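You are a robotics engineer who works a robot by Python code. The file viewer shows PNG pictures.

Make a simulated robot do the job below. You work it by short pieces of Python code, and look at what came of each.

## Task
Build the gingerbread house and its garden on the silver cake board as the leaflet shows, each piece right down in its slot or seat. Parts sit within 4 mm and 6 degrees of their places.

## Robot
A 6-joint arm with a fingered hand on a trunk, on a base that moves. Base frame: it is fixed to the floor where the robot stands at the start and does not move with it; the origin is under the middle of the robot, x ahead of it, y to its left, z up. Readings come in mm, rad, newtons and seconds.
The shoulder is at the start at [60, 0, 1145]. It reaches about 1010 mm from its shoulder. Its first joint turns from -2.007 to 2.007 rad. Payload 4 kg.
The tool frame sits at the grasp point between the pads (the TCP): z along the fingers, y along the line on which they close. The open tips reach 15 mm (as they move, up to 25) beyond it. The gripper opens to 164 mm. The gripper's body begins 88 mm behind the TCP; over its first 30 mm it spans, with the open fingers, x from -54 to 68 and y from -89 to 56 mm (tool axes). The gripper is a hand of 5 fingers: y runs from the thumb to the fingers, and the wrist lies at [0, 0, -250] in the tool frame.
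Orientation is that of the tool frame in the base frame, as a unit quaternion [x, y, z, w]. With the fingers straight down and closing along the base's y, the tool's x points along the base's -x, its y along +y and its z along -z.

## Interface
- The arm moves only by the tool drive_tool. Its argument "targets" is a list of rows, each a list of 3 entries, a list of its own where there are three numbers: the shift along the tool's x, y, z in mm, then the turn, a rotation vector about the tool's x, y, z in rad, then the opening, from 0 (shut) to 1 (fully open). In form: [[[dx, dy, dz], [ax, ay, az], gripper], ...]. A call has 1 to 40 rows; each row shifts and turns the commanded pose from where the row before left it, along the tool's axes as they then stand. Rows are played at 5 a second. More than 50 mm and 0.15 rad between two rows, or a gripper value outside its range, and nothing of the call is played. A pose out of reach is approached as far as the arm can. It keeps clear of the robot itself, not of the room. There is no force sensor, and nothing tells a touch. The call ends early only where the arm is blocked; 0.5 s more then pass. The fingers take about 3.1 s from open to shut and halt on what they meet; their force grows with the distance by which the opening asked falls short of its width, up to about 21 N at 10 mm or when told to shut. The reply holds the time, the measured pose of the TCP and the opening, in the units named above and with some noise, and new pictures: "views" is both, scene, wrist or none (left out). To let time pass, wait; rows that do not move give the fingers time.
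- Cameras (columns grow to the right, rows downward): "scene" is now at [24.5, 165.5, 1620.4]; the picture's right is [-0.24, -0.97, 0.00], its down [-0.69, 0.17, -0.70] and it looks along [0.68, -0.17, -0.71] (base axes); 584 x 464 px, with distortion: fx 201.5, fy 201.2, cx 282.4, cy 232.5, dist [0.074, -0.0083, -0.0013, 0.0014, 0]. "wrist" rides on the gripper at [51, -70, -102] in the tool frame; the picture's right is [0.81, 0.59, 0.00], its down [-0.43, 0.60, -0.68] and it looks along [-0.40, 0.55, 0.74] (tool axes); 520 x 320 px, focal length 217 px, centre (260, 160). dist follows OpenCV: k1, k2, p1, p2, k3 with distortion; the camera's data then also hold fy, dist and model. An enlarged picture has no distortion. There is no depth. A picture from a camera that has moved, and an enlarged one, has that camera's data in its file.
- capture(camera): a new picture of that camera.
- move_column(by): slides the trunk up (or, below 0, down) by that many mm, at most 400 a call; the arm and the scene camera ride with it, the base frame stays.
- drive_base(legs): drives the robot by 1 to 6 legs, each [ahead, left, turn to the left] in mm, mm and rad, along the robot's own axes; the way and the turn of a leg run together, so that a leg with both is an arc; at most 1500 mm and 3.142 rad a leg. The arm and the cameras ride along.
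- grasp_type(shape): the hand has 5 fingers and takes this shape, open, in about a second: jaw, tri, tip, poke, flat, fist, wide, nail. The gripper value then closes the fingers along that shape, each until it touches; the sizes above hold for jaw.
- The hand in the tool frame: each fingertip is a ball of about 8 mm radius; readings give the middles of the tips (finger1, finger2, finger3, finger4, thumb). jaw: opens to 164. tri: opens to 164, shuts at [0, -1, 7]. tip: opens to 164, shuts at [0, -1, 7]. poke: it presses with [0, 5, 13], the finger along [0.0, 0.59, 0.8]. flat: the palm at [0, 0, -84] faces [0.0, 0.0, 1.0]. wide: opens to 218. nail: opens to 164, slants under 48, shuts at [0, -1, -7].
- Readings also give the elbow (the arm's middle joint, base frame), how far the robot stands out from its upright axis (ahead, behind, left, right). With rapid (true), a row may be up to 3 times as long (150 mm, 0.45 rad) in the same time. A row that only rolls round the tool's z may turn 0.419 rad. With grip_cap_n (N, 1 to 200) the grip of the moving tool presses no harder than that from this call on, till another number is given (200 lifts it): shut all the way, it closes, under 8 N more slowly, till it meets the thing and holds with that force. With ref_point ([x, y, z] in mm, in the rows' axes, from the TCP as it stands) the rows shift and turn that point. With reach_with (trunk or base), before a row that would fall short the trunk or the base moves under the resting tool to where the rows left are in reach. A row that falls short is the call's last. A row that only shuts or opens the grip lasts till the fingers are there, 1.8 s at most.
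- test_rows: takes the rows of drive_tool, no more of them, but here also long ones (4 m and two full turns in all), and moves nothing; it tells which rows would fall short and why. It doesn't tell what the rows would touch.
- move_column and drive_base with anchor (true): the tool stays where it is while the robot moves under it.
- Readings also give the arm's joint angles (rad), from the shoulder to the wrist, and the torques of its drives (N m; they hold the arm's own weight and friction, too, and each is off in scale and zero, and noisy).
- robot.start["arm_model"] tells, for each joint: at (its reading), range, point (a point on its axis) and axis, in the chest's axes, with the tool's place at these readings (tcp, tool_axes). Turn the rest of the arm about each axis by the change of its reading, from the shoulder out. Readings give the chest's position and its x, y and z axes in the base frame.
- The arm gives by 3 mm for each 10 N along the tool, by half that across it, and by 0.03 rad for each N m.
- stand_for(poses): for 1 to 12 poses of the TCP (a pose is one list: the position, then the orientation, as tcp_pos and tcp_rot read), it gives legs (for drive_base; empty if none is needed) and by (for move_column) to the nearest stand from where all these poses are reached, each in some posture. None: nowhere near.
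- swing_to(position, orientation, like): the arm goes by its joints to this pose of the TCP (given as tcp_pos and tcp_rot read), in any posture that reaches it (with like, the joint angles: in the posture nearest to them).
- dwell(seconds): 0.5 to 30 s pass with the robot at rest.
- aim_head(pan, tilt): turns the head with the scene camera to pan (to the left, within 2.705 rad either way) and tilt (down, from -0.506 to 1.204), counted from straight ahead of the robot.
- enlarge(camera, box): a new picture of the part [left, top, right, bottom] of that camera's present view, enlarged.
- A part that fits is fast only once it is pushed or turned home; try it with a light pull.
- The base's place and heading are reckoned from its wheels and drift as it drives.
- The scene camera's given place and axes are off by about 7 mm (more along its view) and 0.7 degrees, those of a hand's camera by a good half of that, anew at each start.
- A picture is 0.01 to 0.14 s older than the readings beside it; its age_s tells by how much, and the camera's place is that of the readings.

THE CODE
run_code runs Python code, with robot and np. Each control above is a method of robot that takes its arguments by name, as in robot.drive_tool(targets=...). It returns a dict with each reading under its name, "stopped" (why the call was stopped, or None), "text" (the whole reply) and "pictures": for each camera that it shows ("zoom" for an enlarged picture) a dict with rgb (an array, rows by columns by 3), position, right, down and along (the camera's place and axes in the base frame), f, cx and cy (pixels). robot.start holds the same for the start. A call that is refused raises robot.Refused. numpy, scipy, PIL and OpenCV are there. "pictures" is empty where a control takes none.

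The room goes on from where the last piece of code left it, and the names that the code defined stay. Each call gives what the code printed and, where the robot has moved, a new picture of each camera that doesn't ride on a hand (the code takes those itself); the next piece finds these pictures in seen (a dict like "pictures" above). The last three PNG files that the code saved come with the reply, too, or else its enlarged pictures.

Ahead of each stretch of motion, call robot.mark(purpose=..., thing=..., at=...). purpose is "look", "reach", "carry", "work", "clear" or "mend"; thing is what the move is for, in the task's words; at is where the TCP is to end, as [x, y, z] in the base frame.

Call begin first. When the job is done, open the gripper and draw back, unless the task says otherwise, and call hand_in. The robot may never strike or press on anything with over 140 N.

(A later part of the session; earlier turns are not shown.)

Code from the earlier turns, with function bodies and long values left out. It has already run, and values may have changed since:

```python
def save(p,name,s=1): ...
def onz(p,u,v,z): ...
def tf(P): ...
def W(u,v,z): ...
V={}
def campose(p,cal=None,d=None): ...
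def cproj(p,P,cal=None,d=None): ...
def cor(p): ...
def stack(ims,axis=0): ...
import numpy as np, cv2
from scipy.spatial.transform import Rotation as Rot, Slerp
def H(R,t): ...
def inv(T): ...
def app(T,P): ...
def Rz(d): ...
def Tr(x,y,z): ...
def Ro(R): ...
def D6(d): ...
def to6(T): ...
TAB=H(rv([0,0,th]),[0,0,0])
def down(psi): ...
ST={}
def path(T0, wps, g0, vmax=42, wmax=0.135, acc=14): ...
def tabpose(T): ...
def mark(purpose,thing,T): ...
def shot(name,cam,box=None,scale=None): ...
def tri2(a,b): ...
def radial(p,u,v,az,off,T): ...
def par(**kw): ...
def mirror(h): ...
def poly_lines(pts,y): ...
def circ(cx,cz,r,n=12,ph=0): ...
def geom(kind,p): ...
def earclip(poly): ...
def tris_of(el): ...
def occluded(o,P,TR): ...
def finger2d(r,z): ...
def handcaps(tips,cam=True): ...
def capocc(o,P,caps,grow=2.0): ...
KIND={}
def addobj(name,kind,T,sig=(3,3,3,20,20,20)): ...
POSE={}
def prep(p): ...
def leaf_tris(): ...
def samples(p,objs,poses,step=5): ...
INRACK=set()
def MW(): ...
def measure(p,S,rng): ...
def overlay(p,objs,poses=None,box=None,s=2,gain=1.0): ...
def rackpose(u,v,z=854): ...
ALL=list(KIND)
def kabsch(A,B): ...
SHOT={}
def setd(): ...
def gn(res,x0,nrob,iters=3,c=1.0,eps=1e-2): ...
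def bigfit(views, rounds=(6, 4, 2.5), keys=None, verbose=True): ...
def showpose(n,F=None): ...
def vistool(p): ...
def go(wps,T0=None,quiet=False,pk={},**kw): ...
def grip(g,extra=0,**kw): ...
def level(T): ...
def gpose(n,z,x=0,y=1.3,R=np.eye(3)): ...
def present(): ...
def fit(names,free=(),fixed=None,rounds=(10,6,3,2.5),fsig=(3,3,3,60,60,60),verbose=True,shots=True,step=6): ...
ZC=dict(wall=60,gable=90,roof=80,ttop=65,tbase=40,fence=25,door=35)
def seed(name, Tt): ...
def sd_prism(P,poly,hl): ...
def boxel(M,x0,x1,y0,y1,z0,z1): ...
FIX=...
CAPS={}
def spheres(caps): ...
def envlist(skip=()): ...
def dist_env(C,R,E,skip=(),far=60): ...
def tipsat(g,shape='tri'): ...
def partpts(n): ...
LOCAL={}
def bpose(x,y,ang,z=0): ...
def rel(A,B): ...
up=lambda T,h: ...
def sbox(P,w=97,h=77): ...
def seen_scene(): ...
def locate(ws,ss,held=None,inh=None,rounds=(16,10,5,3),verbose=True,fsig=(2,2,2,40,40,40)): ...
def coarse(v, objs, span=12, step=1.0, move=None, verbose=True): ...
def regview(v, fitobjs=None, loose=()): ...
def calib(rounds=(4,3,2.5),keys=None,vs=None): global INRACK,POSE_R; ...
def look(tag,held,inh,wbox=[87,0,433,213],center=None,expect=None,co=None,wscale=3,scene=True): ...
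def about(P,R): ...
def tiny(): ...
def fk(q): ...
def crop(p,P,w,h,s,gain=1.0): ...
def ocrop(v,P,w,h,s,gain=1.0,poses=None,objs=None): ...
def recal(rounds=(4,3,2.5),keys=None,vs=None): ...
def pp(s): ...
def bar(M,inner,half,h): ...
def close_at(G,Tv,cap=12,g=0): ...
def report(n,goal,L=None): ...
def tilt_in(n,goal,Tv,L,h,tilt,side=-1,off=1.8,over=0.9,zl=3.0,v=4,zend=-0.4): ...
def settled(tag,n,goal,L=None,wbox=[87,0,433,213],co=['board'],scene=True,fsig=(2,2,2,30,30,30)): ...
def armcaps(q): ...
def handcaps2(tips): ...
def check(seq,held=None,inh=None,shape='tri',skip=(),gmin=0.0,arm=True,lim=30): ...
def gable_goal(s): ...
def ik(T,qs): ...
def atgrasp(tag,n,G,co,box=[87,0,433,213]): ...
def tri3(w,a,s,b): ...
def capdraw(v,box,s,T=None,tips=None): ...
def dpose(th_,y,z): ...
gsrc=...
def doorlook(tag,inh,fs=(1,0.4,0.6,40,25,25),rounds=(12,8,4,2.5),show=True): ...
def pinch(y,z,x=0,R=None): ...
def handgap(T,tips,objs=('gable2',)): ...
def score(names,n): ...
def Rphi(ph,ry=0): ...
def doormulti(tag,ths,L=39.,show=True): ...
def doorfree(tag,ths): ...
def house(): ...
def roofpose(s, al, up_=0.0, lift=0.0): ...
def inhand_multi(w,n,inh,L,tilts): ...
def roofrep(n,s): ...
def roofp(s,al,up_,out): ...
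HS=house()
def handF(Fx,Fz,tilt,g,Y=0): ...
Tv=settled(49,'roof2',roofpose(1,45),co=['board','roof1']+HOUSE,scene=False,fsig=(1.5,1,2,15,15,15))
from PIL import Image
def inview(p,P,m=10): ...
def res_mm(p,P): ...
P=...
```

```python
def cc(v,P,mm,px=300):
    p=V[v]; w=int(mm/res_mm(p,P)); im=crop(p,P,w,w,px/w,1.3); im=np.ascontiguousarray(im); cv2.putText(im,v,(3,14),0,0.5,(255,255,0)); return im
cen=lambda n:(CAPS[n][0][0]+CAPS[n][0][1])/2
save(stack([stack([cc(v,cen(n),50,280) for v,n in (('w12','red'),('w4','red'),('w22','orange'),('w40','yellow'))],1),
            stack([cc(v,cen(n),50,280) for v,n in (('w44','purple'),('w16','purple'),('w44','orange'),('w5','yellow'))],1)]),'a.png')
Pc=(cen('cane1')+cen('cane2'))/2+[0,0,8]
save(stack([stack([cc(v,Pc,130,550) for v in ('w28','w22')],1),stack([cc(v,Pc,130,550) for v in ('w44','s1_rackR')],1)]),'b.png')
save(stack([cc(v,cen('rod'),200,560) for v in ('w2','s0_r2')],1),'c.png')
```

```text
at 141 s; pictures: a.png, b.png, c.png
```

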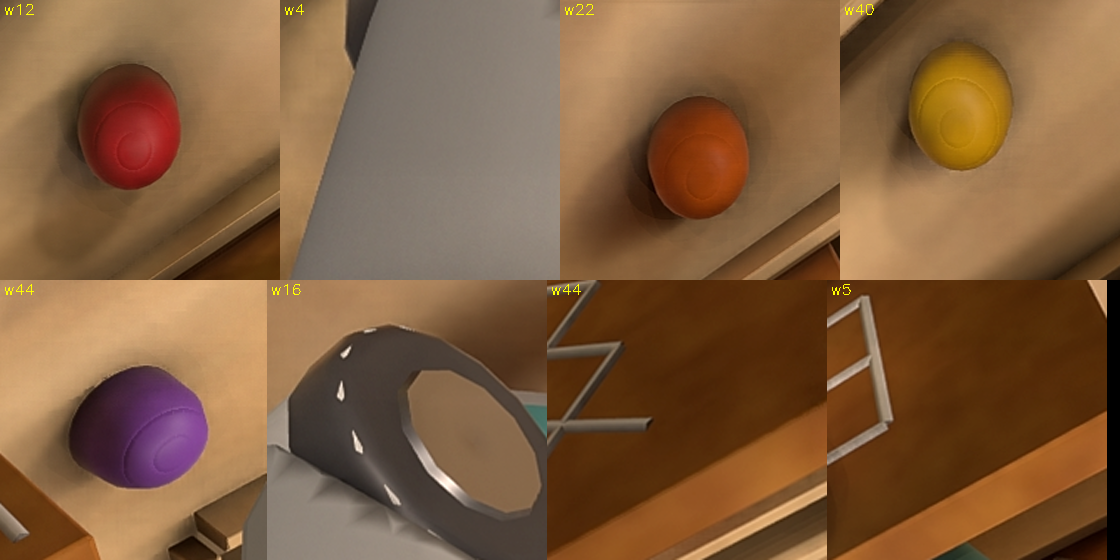

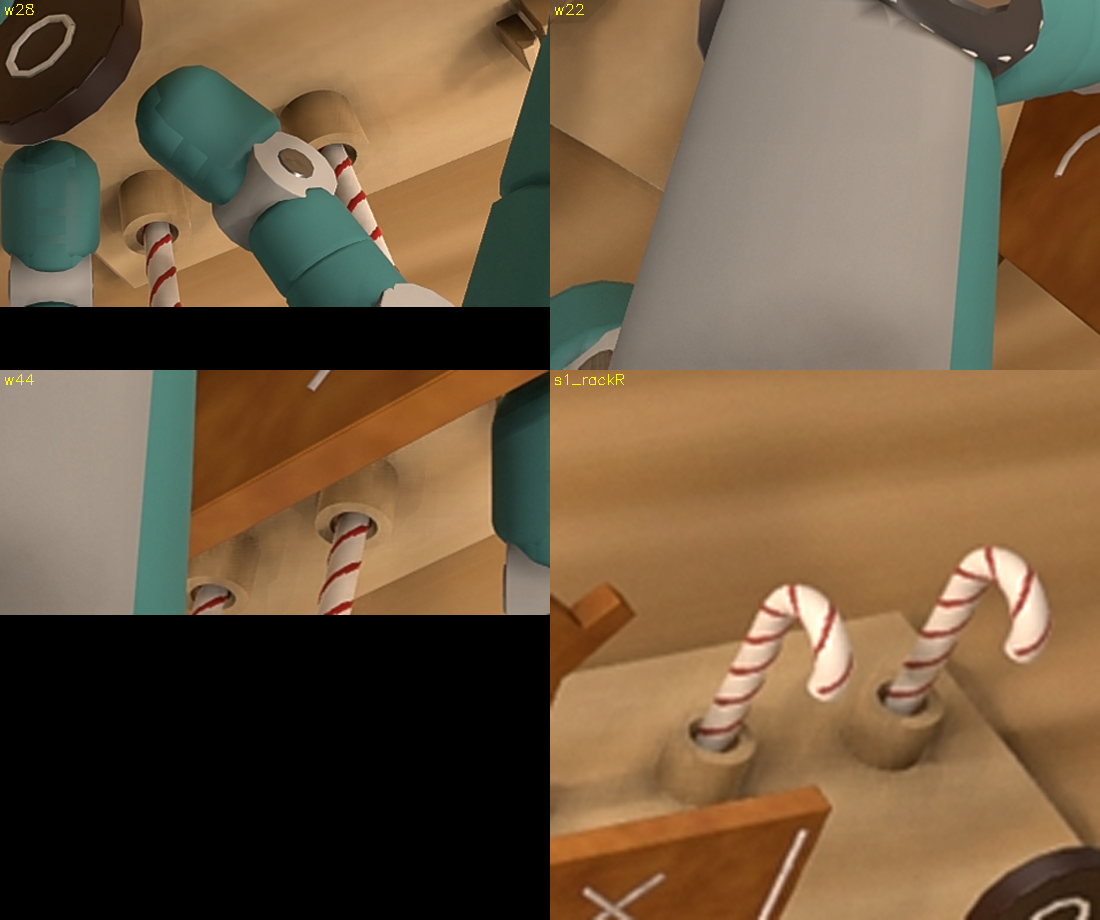

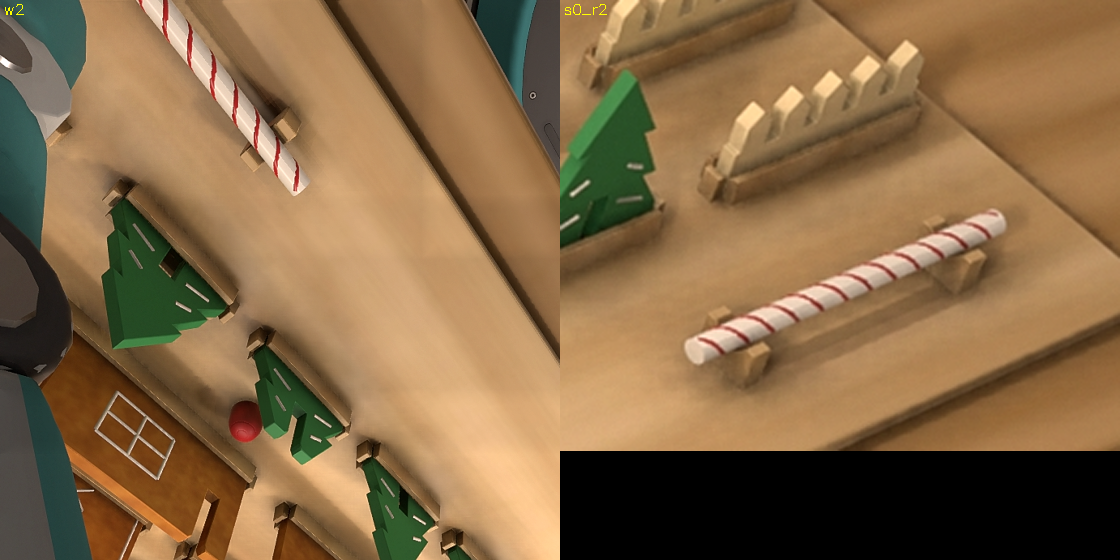

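```python
lib7='''
RS=dict(rr=4.8,rl=74.0,g0=8.2,g1=9.0,g2=7.0,g3=3.0,gz1=7.0,gz2=14.0,gz3=18.0,cr=3.8,cH=60.0,cR=11.0,cA=3.3)
RP={}; RKIND={}
PH=np.linspace(0,2*np.pi,48,endpoint=False)
def cloud(kind,s):
    if kind=='rod': return np.concatenate([np.c_[np.full(48,x),s['rr']*np.cos(PH),s['rr']*np.sin(PH)] for x in(-s['rl'],s['rl'])])
    if kind=='gum': return np.concatenate([np.c_[r*np.cos(PH),r*np.sin(PH),np.full(48,z)] for r,z in((s['g0'],0),(s['g1'],s['gz1']),(s['g2'],s['gz2']),(s['g3'],s['gz3']))])
def caneline(s):
    z=np.linspace(16,s['cH'],24); a=np.linspace(0,s['cA'],24)[1:]
    C=np.r_[np.c_[0*z,0*z,z],np.c_[s['cR']*(1-np.cos(a)),0*a,s['cH']+s['cR']*np.sin(a)]]
    Tn=np.r_[np.tile([0,0,1.],(24,1)),np.c_[np.sin(a),0*a,np.cos(a)]]; return C,Tn
def contour(kind,s,T,p,idx=None,step=4):
    R,o=campose(p)
    if kind=='cane':
        C,Tn=caneline(s); C=app(T,C); Tn=Tn@T[:3,:3].T; d=C-o; n=np.cross(Tn,d); n/=np.linalg.norm(n,axis=1)[:,None]
        e=np.cross(n[-1],d[-1]); e/=np.linalg.norm(e); e*=np.sign(e@Tn[-1]); a=np.linspace(-1.2,1.2,7)[:,None]
        N3=np.r_[n,-n,np.cos(a)*e+np.sin(a)*n[-1]]; X=np.r_[C,C,np.tile(C[-1],(7,1))]+s['cr']*N3
        if idx is not None: return X[idx]
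        N=cproj(p,X+0.1*N3)-cproj(p,X); N/=np.linalg.norm(N,axis=1)[:,None]; return X,N,np.arange(len(X))
    P=app(T,cloud(kind,s))
    if idx is not None: return P[idx[:,0].astype(int)]*(1-idx[:,2:])+P[idx[:,1].astype(int)]*idx[:,2:]
    uv=cproj(p,P); h=cv2.convexHull(uv.astype(np.float32),returnPoints=False)[:,0]; h2=np.roll(h,-1); e=uv[h2]-uv[h]; L=np.linalg.norm(e,axis=1); S=np.r_[0,np.cumsum(L)]
    k=np.arange(0,S[-1],min(step,S[-1]/40)); j=np.clip(np.searchsorted(S,k,side='right')-1,0,len(h)-1); idx=np.c_[h[j],h2[j],(k-S[j])/L[j]]
    return contour(kind,s,T,p,idx),np.c_[e[j,1],-e[j,0]]/L[j,None],idx
def rsamples(n,p,step=4,occ=True):
    X,N,idx=contour(RKIND[n],RS,RP[n],p,step=step); uv=cproj(p,X); h,w=p['rgb'].shape[:2]; R,o=campose(p)
    m=(uv[:,0]>5)&(uv[:,0]<w-5)&(uv[:,1]>5)&(uv[:,1]<h-5)
    if 'tips' in p and occ:
        Tt=H(R,o)@inv(MW()) if p['cam']=='wrist' else p['T']
        caps=[(app(Tt,a),app(Tt,b),r) for a,b,r in handcaps(p['tips'],p['cam']!='wrist')]
        if p['cam']=='scene' and 'q' in p: caps+=armcaps(p['q'])
        m&=~capocc(o,X,caps,1.2 if p['cam']=='wrist' else 2.5)
    S=np.c_[np.zeros(len(X)),np.zeros(len(X)),np.arange(len(X)),np.zeros(len(X)),N,X,uv][m]; return S,idx
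def rfit(pairs,keys=(),sig=(5,5,5,50,50,50),rounds=(10,6,3,2.5),extra=None,verbose=True,ksig=2.0):
    # pairs: {name:[views]}
    setd(); ns=list(pairs); pri={n:RP[n].copy() for n in ns}; s0=dict(RS); keys=list(keys)
    for rng in rounds:
        M=[]
        for n in ns:
            for v in pairs[n]:
                S,idx=rsamples(n,V[v]); S,m,w=measure(V[v],S,rng if V[v]['cam']=='wrist' else min(rng,5))
                if len(S): M.append((n,v,S,m,w,idx[S[:,2].astype(int)]))
        base={n:RP[n].copy() for n in ns}; x0=np.r_[np.zeros(6*len(ns)),[RS[k] for k in keys]]
        def unp(x): return {n:base[n]@D6(x[6*j:6*j+6]) for j,n in enumerate(ns)},dict(RS,**dict(zip(keys,x[6*len(ns):])))
        def res(x):
            po,s=unp(x); r=[((cproj(V[v],contour(RKIND[n],s,po[n],V[v],ix))-m)*S[:,4:6]).sum(1)*w/0.7 for n,v,S,m,w,ix in M]
            r+=[to6(inv(pri[n])@po[n])/np.array(sig) for n in ns]+[[(s[k]-s0[k])/ksig] for k in keys]
            if extra: r.append(extra(po,s))
            return np.concatenate(r)
        x,cov,r=gn(res,x0,sum(len(m[2]) for m in M),iters=3,c=max(1,rng/3)); po,s=unp(x); RP.update(po); RS.update(s)
    if verbose:
        i=0; t=''
        for n,v,S,m,w,ix in M: t+=' %s/%s:%d/%.2f'%(n,v,len(S),np.median(np.abs(r[i:i+len(S)]))*.7); i+=len(S)
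        print(t); sd=np.sqrt(np.diag(cov))
        for j,n in enumerate(ns): print('  moved',n,to6(inv(pri[n])@RP[n]).round(1),'sd',sd[6*j:6*j+6].round(1))
        if keys: print('  ',{k:(round(RS[k],2),round(e,2)) for k,e in zip(keys,sd[6*len(ns):])})
def rover(v,ns,P,mm,px=400,gain=1.3,objs=()):
    p=V[v]; w=int(mm/res_mm(p,P)); u0,v0=cproj(p,P)[0]; l,t=int(max(u0-w/2,0)),int(max(v0-w/2,0)); s=px/w
    im=cv2.resize(np.clip(p['rgb'][t:t+w,l:l+w]*gain,0,255).astype(np.uint8),None,fx=s,fy=s,interpolation=cv2.INTER_CUBIC)
    L=[(rsamples(n,p,step=max(1.5,5/s))[0],(0,255,255)) for n in ns]+([(samples(p,list(objs),POSE,step=max(1.5,4/s)),(0,255,0))] if objs else [])
    for S,c in L:
        for x in S:
            a,b=int((x[9]-l)*s),int((x[10]-t)*s)
            if 0<=a<im.shape[1]-1 and 0<=b<im.shape[0]-1: im[b:b+2,a:a+2]=c
    cv2.putText(im,v,(3,14),0,0.5,(255,255,0)); return im
def rcaps(n):
    k=RKIND[n]
    if k=='rod': c=[(np.array([-RS['rl']+3,0,0]),np.array([RS['rl']-3,0,0]),RS['rr'])]
    elif k=='gum': c=[(np.array([0,0,RS['g1']-.5]),np.array([0,0,RS['gz3']-RS['g1']+.5]),RS['g1'])]
    else:
        C=caneline(RS)[0]; C=np.r_[[[0,0,RS['cr']]],C[[23,28,33,38,42,46]]]; c=[(a,b,RS['cr']) for a,b in zip(C[:-1],C[1:])]
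    LOCAL[n]=c; CAPS[n]=[(app(RP[n],a),app(RP[n],b),r) for a,b,r in c]
def rshow(n,F=None):
    X=inv(TAB if F is None else F)@RP[n]; print(n,X[:3,3].round(2),'yaw,rx,ry',Rot.from_matrix(X[:3,:3]).as_euler('ZXY',degrees=True).round(2))
'''
exec(lib7)
RKIND.update(rod='rod',red='gum',orange='gum',purple='gum',yellow='gum',cane1='cane',cane2='cane')
RP['rod']=TAB@Tr(*tf(cen('rod')))@Ro(Rz(90))
fit(['s50r'],fixed=['tb2','tt2','fence1'])
rfit({'rod':['w2','s50r','s0_r2','s0_r3']},keys=['rr','rl'],sig=(5,5,5,1,30,30)); rshow('rod')
ZR=np.mean([POSE[n][2,3] for n in INRACK]); print('rack z',ZR)
for n in ('red','orange','purple','yellow'): RP[n]=TAB@Tr(*tf(cen(n))[:2],ZR)
GV={'red':['w12','w2','s50r','s0_r2'],'orange':['w22','s0_r2','s3'],'purple':['w44','s3'],'yellow':['w40','s3','s0_r3']}
rfit(GV,keys=['g0','g1','g2','g3','gz1','gz2','gz3'],sig=(5,5,0.5,1,1,1),rounds=(14,10,6,3,2.5))
for n in GV: rshow(n)
save(stack([rover(v,['rod'],RP['rod'][:3,3],180,560) for v in ('w2','s50r')],1),'a.png')
save(stack([stack([rover(GV[n][k],[n],RP[n][:3,3]+[0,0,9],40,280) for n in GV],1) for k in (0,1)]),'b.png')
```

```text
s50r tb2:37/0.26 tt2:47/0.22 fence1:45/0.23
  shot ('scene', 141.2) [ 0.   0.  -0.  -0.1 -0.1 -0.1] sd [0.6 0.6 0.7 0.7 0.6 0.7]
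 rod/w2:166/0.29 rod/s50r:103/0.23 rod/s0_r2:88/0.27 rod/s0_r3:53/0.28
  moved rod [ 2.6  2.4 -0.6 -0.   3.6 -2.1] sd [ 2.   0.2  0.4  1.  10.1  4. ]
   {'rr': (np.float64(4.72), np.float64(0.03)), 'rl': (np.float64(73.57), np.float64(1.86))}
rod [ 513.66 -524.31  867.02] yaw,rx,ry [89.88 -0.    0.21]
rack z 849.8473218361593
 red/w12:73/0.22 red/w2:33/0.29 red/s50r:40/0.24 red/s0_r2:40/0.24 orange/w22:68/0.24 orange/s0_r2:35/0.24 purple/w44:70/0.16 yellow/w40:22/0.67 yellow/s3:13/0.46 yellow/s0_r3:11/1.27
  moved red [-1.7 -1.1  0.2  0.   0.  -0. ] sd [0.1 0.1 0.2 1.  1.  1. ]
  moved orange [ 3.8 -2.6  0.2  0.   0.   0. ] sd [0.1 0.1 0.4 1.  1.  1. ]
  moved purple [ 3.4  0.2  0.   0.  -0.   0. ] sd [0.3 0.2 0.4 1.  1.  1. ]
  moved yellow [-2.9  0.4 -0.   0.  -0.   0. ] sd [0.2 0.2 0.5 1.  1.  1. ]
   {'g0': (np.float64(9.41), np.float64(0.05)), 'g1': (np.float64(8.8), np.float64(0.11)), 'g2': (np.float64(7.22), np.float64(0.15)), 'g3': (np.float64(3.61), np.float64(1.41)), 'gz1': (np.float64(9.16), np.float64(0.59)), 'gz2': (np.float64(14.61), np.float64(0.33)), 'gz3': (np.float64(18.54), np.float64(1.47))}
red [ 622.11 -385.78  850.  ] yaw,rx,ry [-0.  0.  0.]
orange [ 778.63 -409.67  850.  ] yaw,rx,ry [0. 0. 0.]
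purple [ 772.2  -334.9   849.87] yaw,rx,ry [ 0.  0. -0.]
yellow [ 685.01 -238.66  849.84] yaw,rx,ry [ 0.  0. -0.]
at 141 s; pictures: a.png, b.png
```

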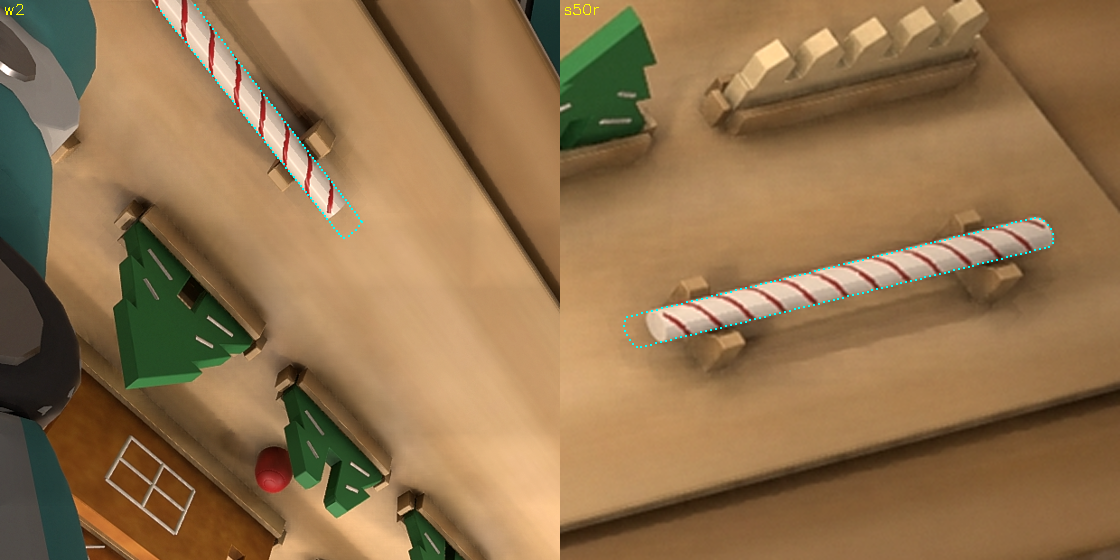

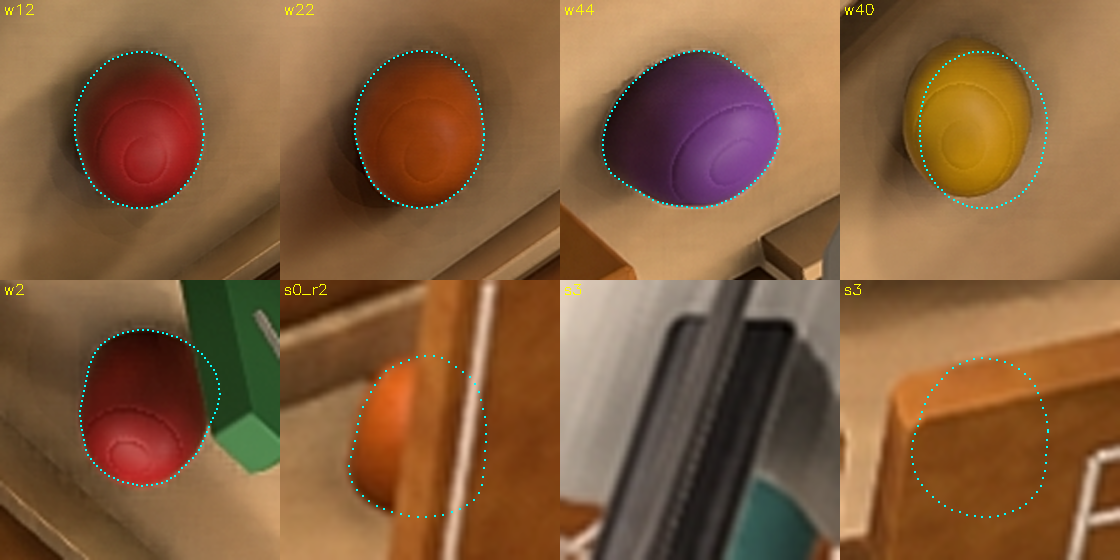

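```python
RS['rl']=69.2; RP['rod']=RP['rod']@Tr(-4.4,0,0)
rfit({'rod':['w2','s50r','s0_r2','s0_r3']},keys=['rr','rl'],sig=(5,5,5,1,30,30),rounds=(6,4,3,2.5)); rshow('rod')
RP['yellow'][:3,3]+=onz(cor(V['w40']),*(cproj(V['w40'],RP['yellow'][:3,3]+[0,0,9])[0]+np.array([-17,-12])/7/0.24),ZR+9)-(RP['yellow'][:3,3]+[0,0,9])
shot('s50g','scene',sbox(RP['orange'][:3,3]+[-20,20,0]),6)
GV={'red':['w12','s50r'],'orange':['w22','s50g'],'purple':['w44','s50g'],'yellow':['w40']}
rfit(GV,keys=['g0','g1','g2','g3','gz1','gz2','gz3'],sig=(5,5,0.5,1,1,1),rounds=(6,4,3,2.5))
for n in GV: rshow(n); rcaps(n)
rcaps('rod')
save(stack([stack([rover(v,['rod'],RP['rod'][:3,3],180,560) for v in ('w2','s50r')],1),stack([rover(GV[n][-1],[n],RP[n][:3,3]+[0,0,9],40,280) for n in GV],1)]),'a.png')
shot('s50h','scene',sbox(app(HS,[0,-30,70])),6)
fit(['s50h']); 
save(overlay(V['s50h'],ALL,s=2,gain=1.2),'b.png')
```

```text
rod/w2:176/0.28 rod/s50r:105/0.21 rod/s0_r2:90/0.29 rod/s0_r3:57/0.29
  moved rod [ 0.3 -0.  -0.1 -0.   5.  -1.9] sd [0.4 0.2 0.4 1.  7.9 3.3]
   {'rr': (np.float64(4.73), np.float64(0.03)), 'rl': (np.float64(69.26), np.float64(0.42))}
rod [ 513.69 -528.4   866.93] yaw,rx,ry [89.77 -0.    0.49]
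 red/w12:73/0.19 red/s50r:40/0.22 orange/w22:68/0.24 orange/s50g:40/0.21 purple/w44:70/0.11 purple/s50g:8/0.05 yellow/w40:68/0.16
  moved red [ 0. -0. -0. -0. -0.  0.] sd [0.1 0.1 0.3 1.  1.  1. ]
  moved orange [ 0.  -0.  -0.2  0.  -0.  -0. ] sd [0.1 0.1 0.3 1.  1.  1. ]
  moved purple [ 0.1  0.  -0.  -0.   0.  -0. ] sd [0.2 0.1 0.4 1.  1.  1. ]
  moved yellow [ 0.   0.2  0.1  0.  -0.  -0. ] sd [0.1 0.1 0.4 1.  1.  1. ]
   {'g0': (np.float64(9.44), np.float64(0.05)), 'g1': (np.float64(8.73), np.float64(0.09)), 'g2': (np.float64(6.84), np.float64(0.26)), 'g3': (np.float64(3.61), np.float64(2.0)), 'gz1': (np.float64(9.81), np.float64(0.42)), 'gz2': (np.float64(15.11), np.float64(0.46)), 'gz3': (np.float64(18.54), np.float64(2.0))}
red [ 622.12 -385.81  849.95] yaw,rx,ry [-0. -0.  0.]
orange [ 778.67 -409.68  849.78] yaw,rx,ry [0. 0. 0.]
purple [ 772.25 -334.87  849.85] yaw,rx,ry [-0.  0. -0.]
yellow [ 682.42 -239.48  849.99] yaw,rx,ry [-0.  0. -0.]
  s50h wall1:20/0.41 wall2:24/0.32 gable1:7/0.24 gable2:39/0.45 roof1:205/0.33 roof2:55/0.35 door:30/0.63 board:338/0.32
  shot ('scene', 141.2) [-0.7 -0.2 -1.3  0.4  0.6 -1.5] sd [0.5 0.5 0.4 0.6 0.5 0.5]
at 141 s; pictures: a.png, b.png
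```

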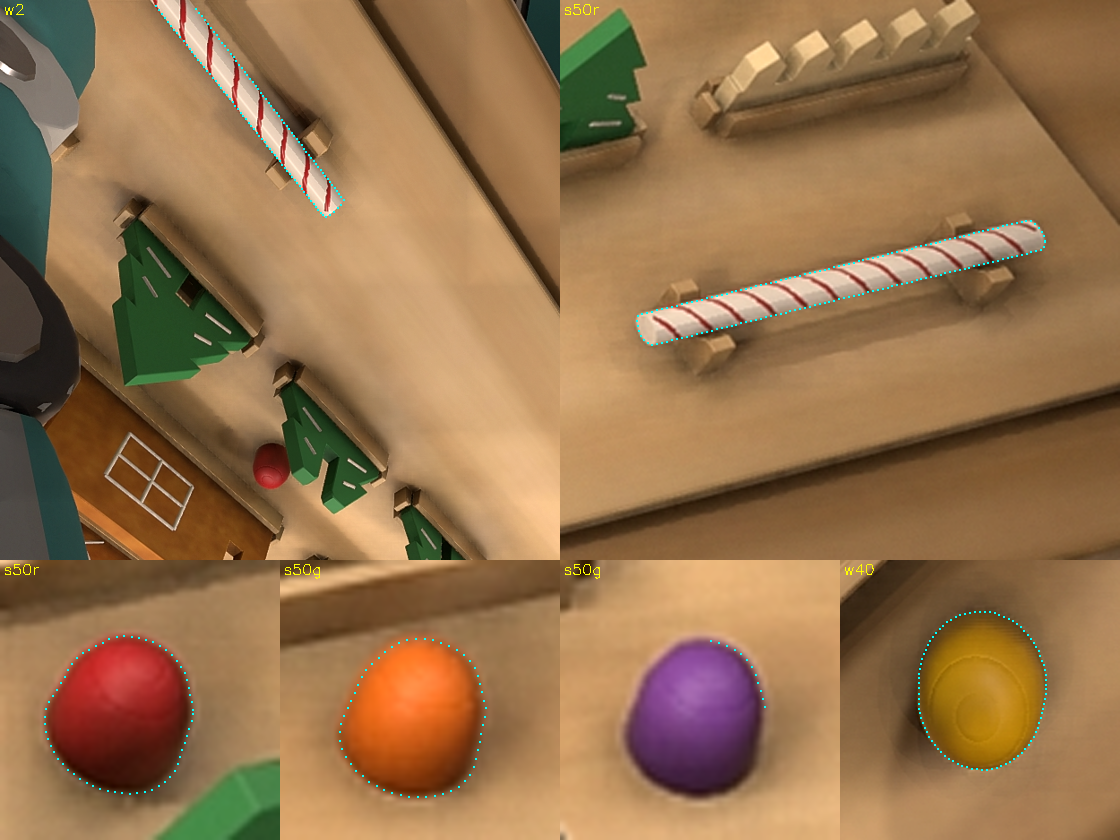

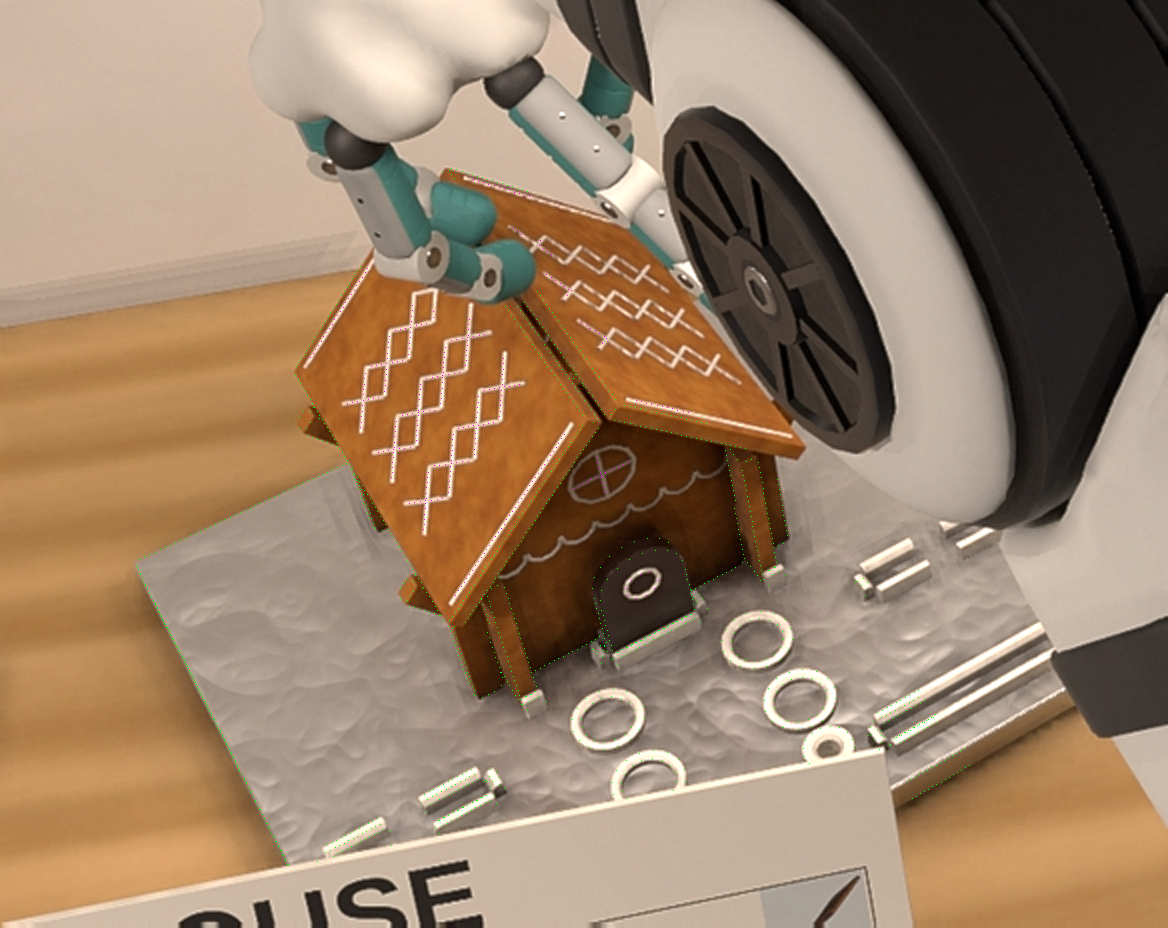

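```python
FIX['strut']=(TAB@Tr(0,203,0),np.array([(460,851),(640,851),(560,1020)],float),12)
fit(['s50r'],fixed=['tb2','tt2','fence1'],verbose=False)
ST['C']=Tv.copy()
Pr=RP['rod'][:3,3]; DEL=2.0
G=H(down(0),Pr+[0,0,6.5+DEL])@Tr(0,0.7,0)
wps=[dict(T=H(down(25),W(590,-430,1010)),r=150,g=0.22),dict(T=up(G,45),r=30),dict(T=G,v=14)]
seq=path(ST['C'],wps,ST['g']); check(seq,skip=('rod',))
print(ik(G,ST['q']))
inh=inv(G)@RP['rod']
goal=HS@Tr(0,0,141)@Ro(Rz(90))
for k in (0,180):
    print(tabpose(goal@Ro(Rz(k))@inv(inh)))
```

```text
hand 24 rows: f2tip/roof2 16@0, f2mid/roof2 26@2, f2tip/tt2 15@17, f2mid/tt2 14@18, f2prox/tt2 15@22, f2tip/rack 10@23
arm 24 rows: shelf2 23@1
joint 24 rows: j6 0.15@0
(array([ 1.  ,  0.44,  0.  ,  2.15,  0.  ,  0.56, -1.  ]), np.float64(1.7104960208893976e-13))
uvz [ 899.3   91.2 1008. ] psi -68.36 z-axis [ 0.01  0.   -1.  ]
uvz [ 898.9   92.5 1008. ] psi 111.64 z-axis [-0.01 -0.   -1.  ]
at 141 s; pictures: none, as the robot has not moved
```

```python
RP['rod']=TAB@Tr(*tf(RP['rod'][:3,3]))@Ro(Rz(89.9))
mark('reach','ridge rod',G); go(wps)
shot('w51','wrist',[87,0,433,213],3); SHOT[('wrist',V['w51']['pose'])]=np.zeros(6); setd()
shot('s51h','scene',sbox(app(HS,[0,-30,70])),6)
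shot('s51r','scene',sbox(RP['rod'][:3,3]),6)
save(rover('w51',['rod'],app(G,[10,0,0]),210,1040,objs=list(INRACK)),'a.png')
```

```text
t 146.9 24 rows; uvz [ 516.9 -527.7  873.7] psi 0.13 z-axis [ 0.  0. -1.] err [ 0.7  2.5  1.7 -4.4  0.9 -2.2] open 35.2 chest z 1143.6
at 147 s; pictures: scene, a.png
```

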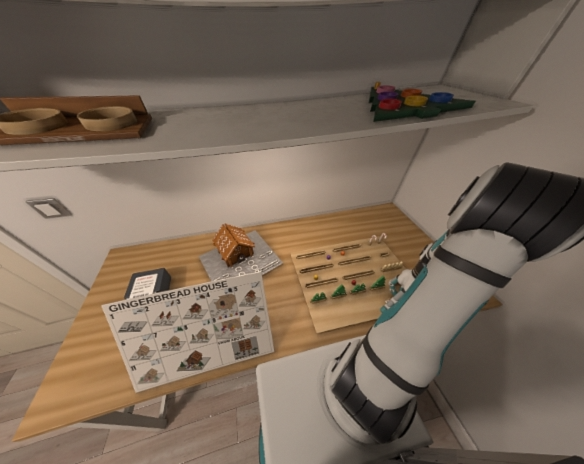

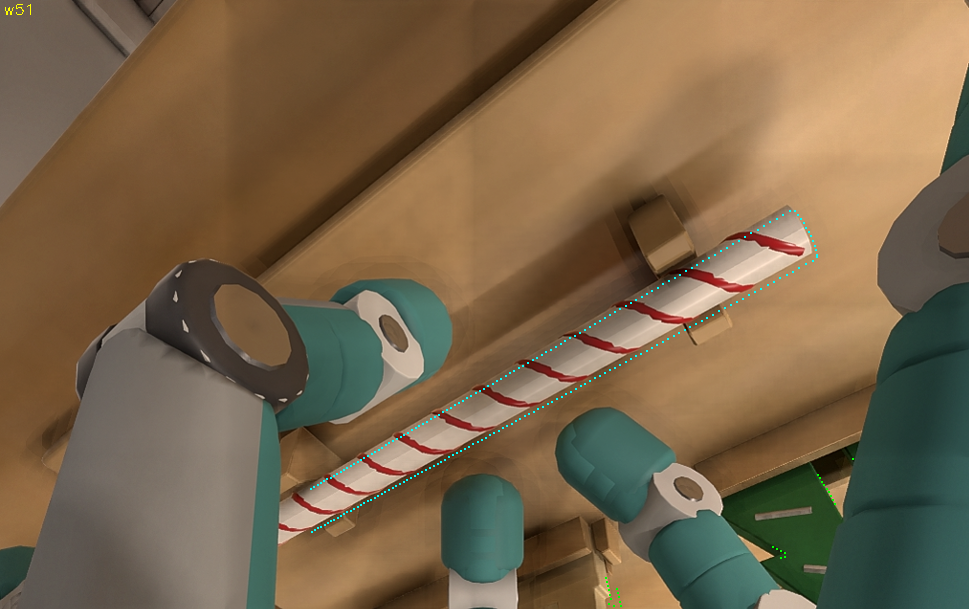

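```python
def rgrasp(w,n,G,sig=(2,2,2,1,4,4),rounds=(14,8,4,2.5)):
    # the part is known in the world; move the camera instead
    T0=RP[n].copy(); rfit({n:[w]},sig=sig,rounds=rounds); Tv=T0@inv(RP[n])@vistool(V[w]); RP[n]=T0; seed(w,Tv); print('grasp offset',rel(G,Tv).round(1)); return Tv
Tv=rgrasp('w51','rod',G)
im=rover('w51',['rod'],app(G,[10,0,0]),210,1040,objs=list(INRACK))
# leaflet hides part of the board in scene views: mask it
_samples0=globals().get('_samples0',samples)
def samples(p,objs,poses,step=6):
    S=_samples0(p,objs,poses,step)
    if p['cam']=='scene' and len(S) and p.get('stand')!=0:
        R,o=campose(p); a=tf(o); B=app(inv(TAB),S[:,6:9]); t=(601-a[0])/(B[:,0]-a[0]); Q=a+t[:,None]*(B-a)
        S=S[~((B[:,0]>601)&(Q[:,2]<1107)&(Q[:,1]>-10)&(Q[:,1]<416))]
    return S
fit(['s51h'],fixed=['board'])
fit(['s51h'],free=['gable1','gable2','roof1','roof2','wall1','wall2'],fsig=(.7,.7,.3,6,6,6),rounds=(3,2.5))
for n in ['gable1','gable2','roof1','roof2']: showpose(n,level(POSE['board']))
save(im,'a.png'); save(ocrop(V['s51h'],ALL,app(HS,[0,-20,90]),300,260,3.5) if False else overlay(V['s51h'],ALL,s=2,gain=1.1),'b.png')
```

```text
rod/w51:293/0.10
  moved rod [-0.3  0.7 -0.7 -0.   1.7  1.4] sd [0.1 0.3 0.4 1.  3.2 2.1]
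grasp offset [-0.   2.5  1.8 -6.3  1.2 -0.4]
  s51h board:541/0.14
  shot ('scene', 146.9) [ 0.1  0.  -0.   0.   0.1  0.1] sd [0.5 0.5 0.4 0.6 0.5 0.4]
  s51h gable1:12/0.25 gable2:47/0.15 roof1:244/0.12 roof2:175/0.16 wall1:19/0.16 wall2:24/0.22 door:32/0.43 board:535/0.14
  moved gable1 [ 0.6  0.1  0.   0.1 -1.   1. ] sd [0.5 0.7 0.3 5.9 4.9 5. ]
  moved gable2 [ 0.7 -0.2 -0.   0.3 -0.9  2.5] sd [0.2 0.3 0.3 3.8 3.5 3.7]
  moved roof1 [ 0.   0.7  0.3 -0.9 -1.2  1.1] sd [0.4 0.3 0.2 2.6 2.2 1.5]
  moved roof2 [-0.6  0.1 -0.1 -0.  -0.2 -1.8] sd [0.4 0.2 0.3 2.1 3.5 1.9]
  moved wall1 [ 0.1  0.   0.  -0.2  0.5 -0. ] sd [0.8 0.4 0.3 5.1 5.9 5.3]
  moved wall2 [ 0.1 -0.   0.   0.   0.6  0.1] sd [0.7 0.5 0.3 5.1 5.7 5.3]
  shot ('scene', 146.9) [-0.2  0.2 -0.1  0.2  0.3 -0.1] sd [0.5 0.5 0.4 0.5 0.5 0.4]
gable1 [-0.06 49.13 -0.42] yaw,rx,ry [-0.06  0.03 -0.03]
gable2 [ -0.23 -50.34  -0.55] yaw,rx,ry [0.06 0.01 0.05]
roof1 [-70.01  -0.15  71.57] yaw,rx,ry [-90.11 -45.15  -0.04]
roof2 [69.68 -1.41 72.34] yaw,rx,ry [ 89.87 -44.99   0.02]
at 147 s; pictures: a.png, b.png
```

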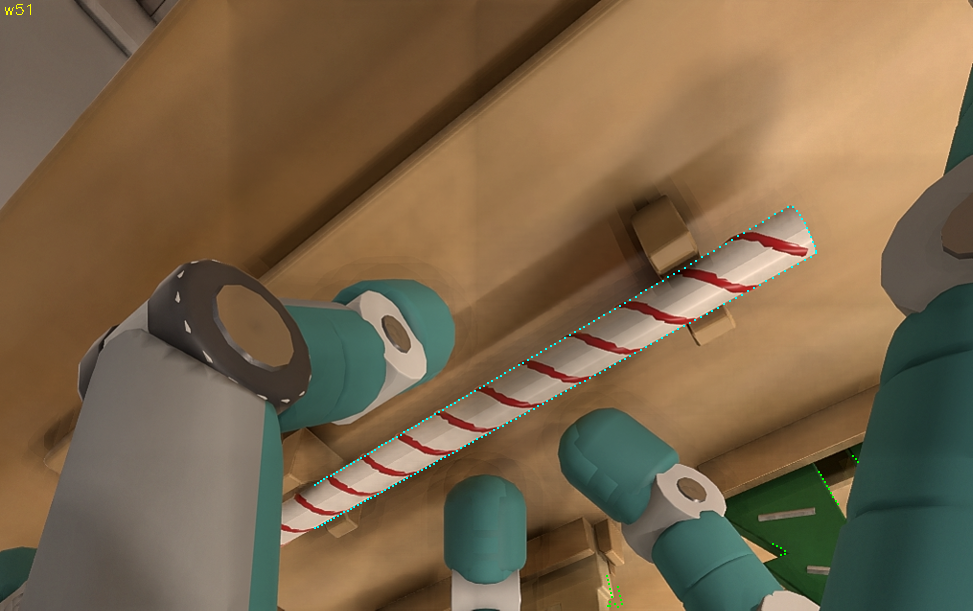

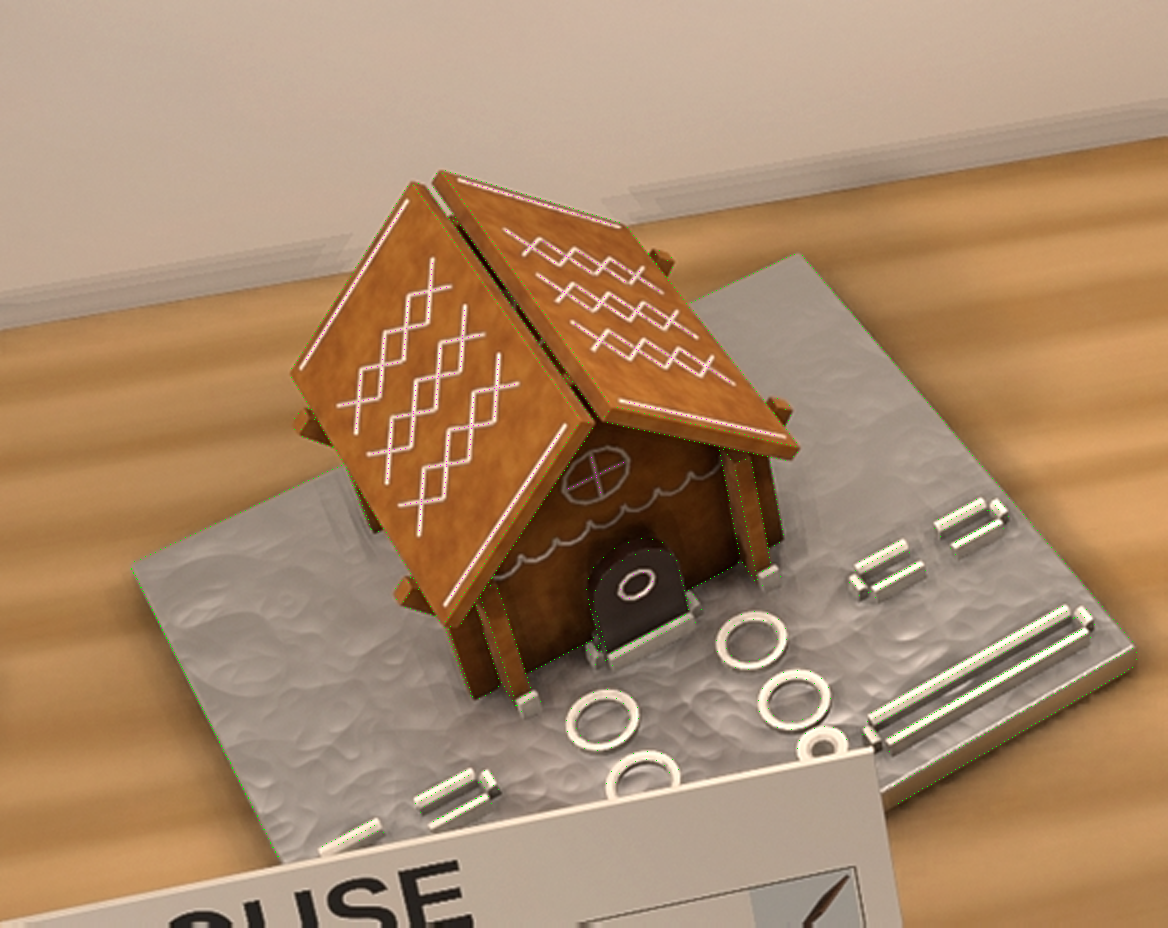

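```python
HS=house()
close_at(G,Tv,cap=10)
shot('w52','wrist',[87,0,433,213],3); seed('w52',G)
RP0=RP['rod'].copy(); rfit({'rod':['w52']},sig=(2,2,2,1,30,30),rounds=(14,8,4,2.5)); inh=inv(vistool(V['w52']))@RP['rod']
print('in hand: centre',inh[:3,3].round(2),'axis',inh[:3,0].round(4))
save(rover('w52',['rod'],app(G,[10,0,0]),210,1040),'a.png')
```

```text
t 149.2 open 7.3 tips [[5.8, 8.6, 7.2], [-6.9, 8.7, 6.3], [0.0, -10.1, 6.7]] 
 rod/w52:174/0.12
  moved rod [-0.7  0.5 -0.6 -0.   6.3 -3.6] sd [ 0.1  0.5  0.7  1.  15.6 10.6]
in hand: centre [-0.72 -1.18  9.07] axis [1.   0.01 0.01]
at 149 s; pictures: scene, a.png
```

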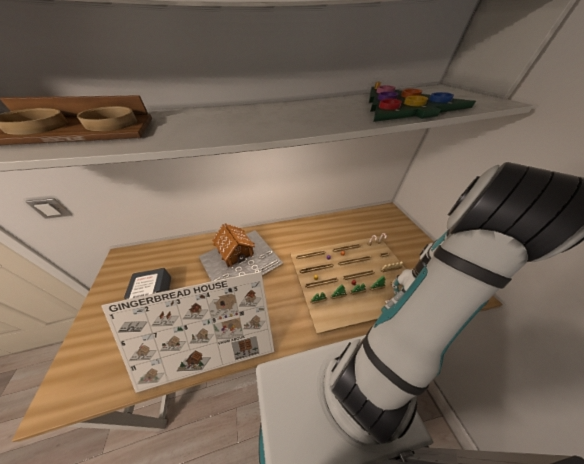

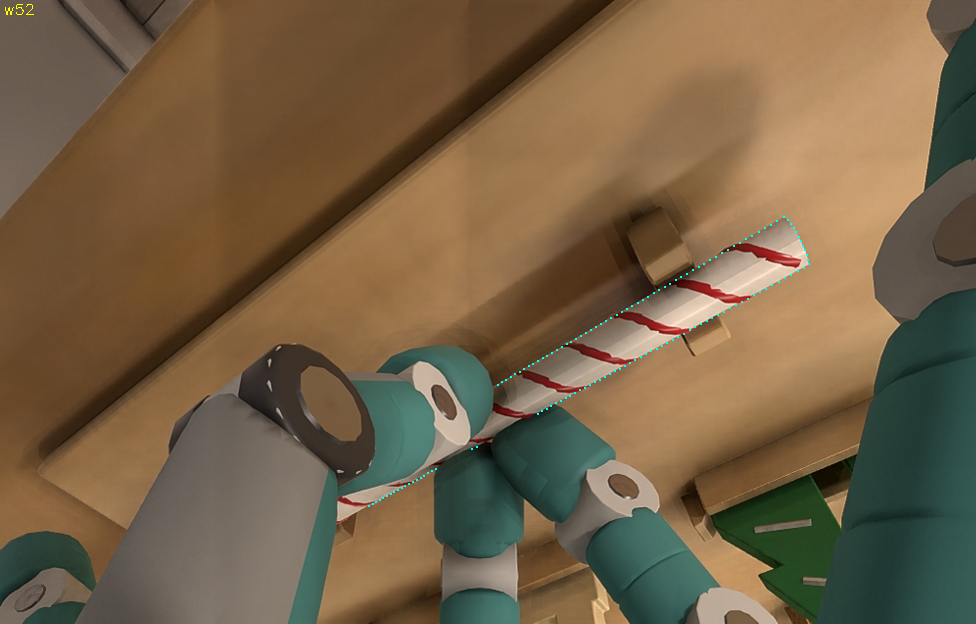

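```python
goal=HS@Tr(0,0,140.5)@Ro(Rz(90))
inh0=inv(G)@RP0; inh0[:3,3]=[-0.7,-0.9,8.9]
if abs(np.degrees(np.arctan2(*(inv(TAB)@goal@inv(inh0))[[1,0],1]))-111.6)>5: goal=goal@Ro(Rz(180))
Tg=goal@inv(inh0); print(tabpose(Tg))
wps=[dict(T=up(G,14),r=6,v=10),dict(T=H(down(3),W(520,-515,985)),r=60,v=30),dict(T=H(down(95),W(820,-80,1024)),r=120),dict(T=up(Tg,12),v=25)]
seq=path(ST['C'],wps,0); check(seq,held='rod',inh=inh0)
for h in (8,6,4,2,0): print(h,handgap(up(Tg,h),ST['tips'],('roof1','roof2')))
```

```text
uvz [ 898.3   91.8 1007.9] psi 111.60 z-axis [ 0.  0. -1.]
hand 27 rows: f2tip/rack 19@0, f2prox/tt2 30@1, f2tip/roof2 9@24, f2tip/roof1 8@25, thtip/roof2 6@26
arm 27 rows: shelf2 21@22, shelf 24@25
joint 27 rows: j6 0.18@26
part 27 rows: rack 20@0, roof2 7@25
8 ('thtip', np.float64(1.6))
6 ('thtip', np.float64(-0.3))
4 ('thtip', np.float64(-2.0))
2 ('thtip', np.float64(-3.6))
0 ('thtip', np.float64(-5.1))
at 149 s; pictures: none, as the robot has not moved
```

```python
mark('carry','ridge rod',Tg); go(wps)
def rlook(tag,n,inh,co,sig=(2,2,2,1,30,30),scene=True,wbox=[87,0,433,213],center=None,rounds=(14,8,4,2.5),span=7):
    w,s='w%s'%tag,'s%s'%tag; shot(w,'wrist',wbox,3)
    if scene: shot(s,'scene',sbox(app(ST['C'],[0,0,20]) if center is None else center),6)
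    SHOT[('wrist',V[w]['pose'])]=np.zeros(6); setd(); coarse(w,co,span=span); fit([w],rounds=(8,5,3,2.5))
    if scene: fit([s],rounds=(4,2.5))
    Tv=vistool(V[w]); print('vis-cmd',rel(ST['C'],Tv).round(1),'vis-read',rel(ST['T'],Tv).round(1))
    if n:
        RP[n]=Tv@inh; rfit({n:[w]},sig=sig,rounds=rounds,verbose=not scene)
        if scene: rfit({n:[w,s]},sig=sig,rounds=(4,3,2.5))
    return Tv
Tv=rlook(53,'rod',inh0,['roof1','roof2','gable2','board'])
print('rod in goal',rel(goal,RP['rod']).round(1)); print('ends in house',app(inv(HS)@RP['rod'],[[-69.2,0,0],[69.2,0,0]]).round(1)); print('inh',(inv(Tv)@RP['rod'])[:3,3].round(1))
save(rover('w53',['rod'],app(Tv,[10,0,0]),210,1040,objs=ALL),'a.png'); save(rover('s53',['rod'],RP['rod'][:3,3],220,900,objs=ALL),'b.png')
```

```text
t 155.8 27 rows; uvz [ 897.9   89.4 1018.2] psi 111.60 z-axis [-0.01 -0.   -1.  ] err [ 1.3 -2.1  1.7  2.   6.9 -0. ] open 0.1 chest z 1144.4
  coarse w53 [1. 2. 0.] score 0.0210, at zero 0.0085, next 0.0146
  w53 gable1:22/0.76 gable2:11/0.72 roof1:191/0.96 roof2:631/0.27 board:131/0.40
  shot ('wrist', 155.8) [ 1.4 -1.3 -1.4  0.2 -1.6 -2.6] sd [0.1 0.1 0.  0.3 0.3 0.3]
  s53 wall1:19/0.13 wall2:24/0.22 gable1:8/0.18 gable2:45/0.16 roof1:208/0.11 roof2:99/0.24 door:29/0.36 board:323/0.15
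  shot ('scene', 155.8) [-0.2  0.2  0.1  0.1  0.2  0.1] sd [0.5 0.5 0.4 0.5 0.5 0.5]
vis-cmd [ 1.7 -0.3  2.7 -0.3  4.3  0.6] vis-read [ 0.4  1.9  0.9 -2.4 -2.6  0.6]
 rod/w53:105/0.46 rod/s53:31/0.78
  moved rod [ 0.3 -1.  -2.   0.   0.9 -3.3] sd [0.1 0.2 0.3 1.  6.6 3.8]
rod in goal [  2.5   1.8   9.5  -0.3 -35.    9.5]
ends in house [[  1.1  66.7 147.6]
 [  2.4 -71.6 152.5]]
inh [ 0.  -2.4  8.7]
at 156 s; pictures: scene, a.png, b.png
```

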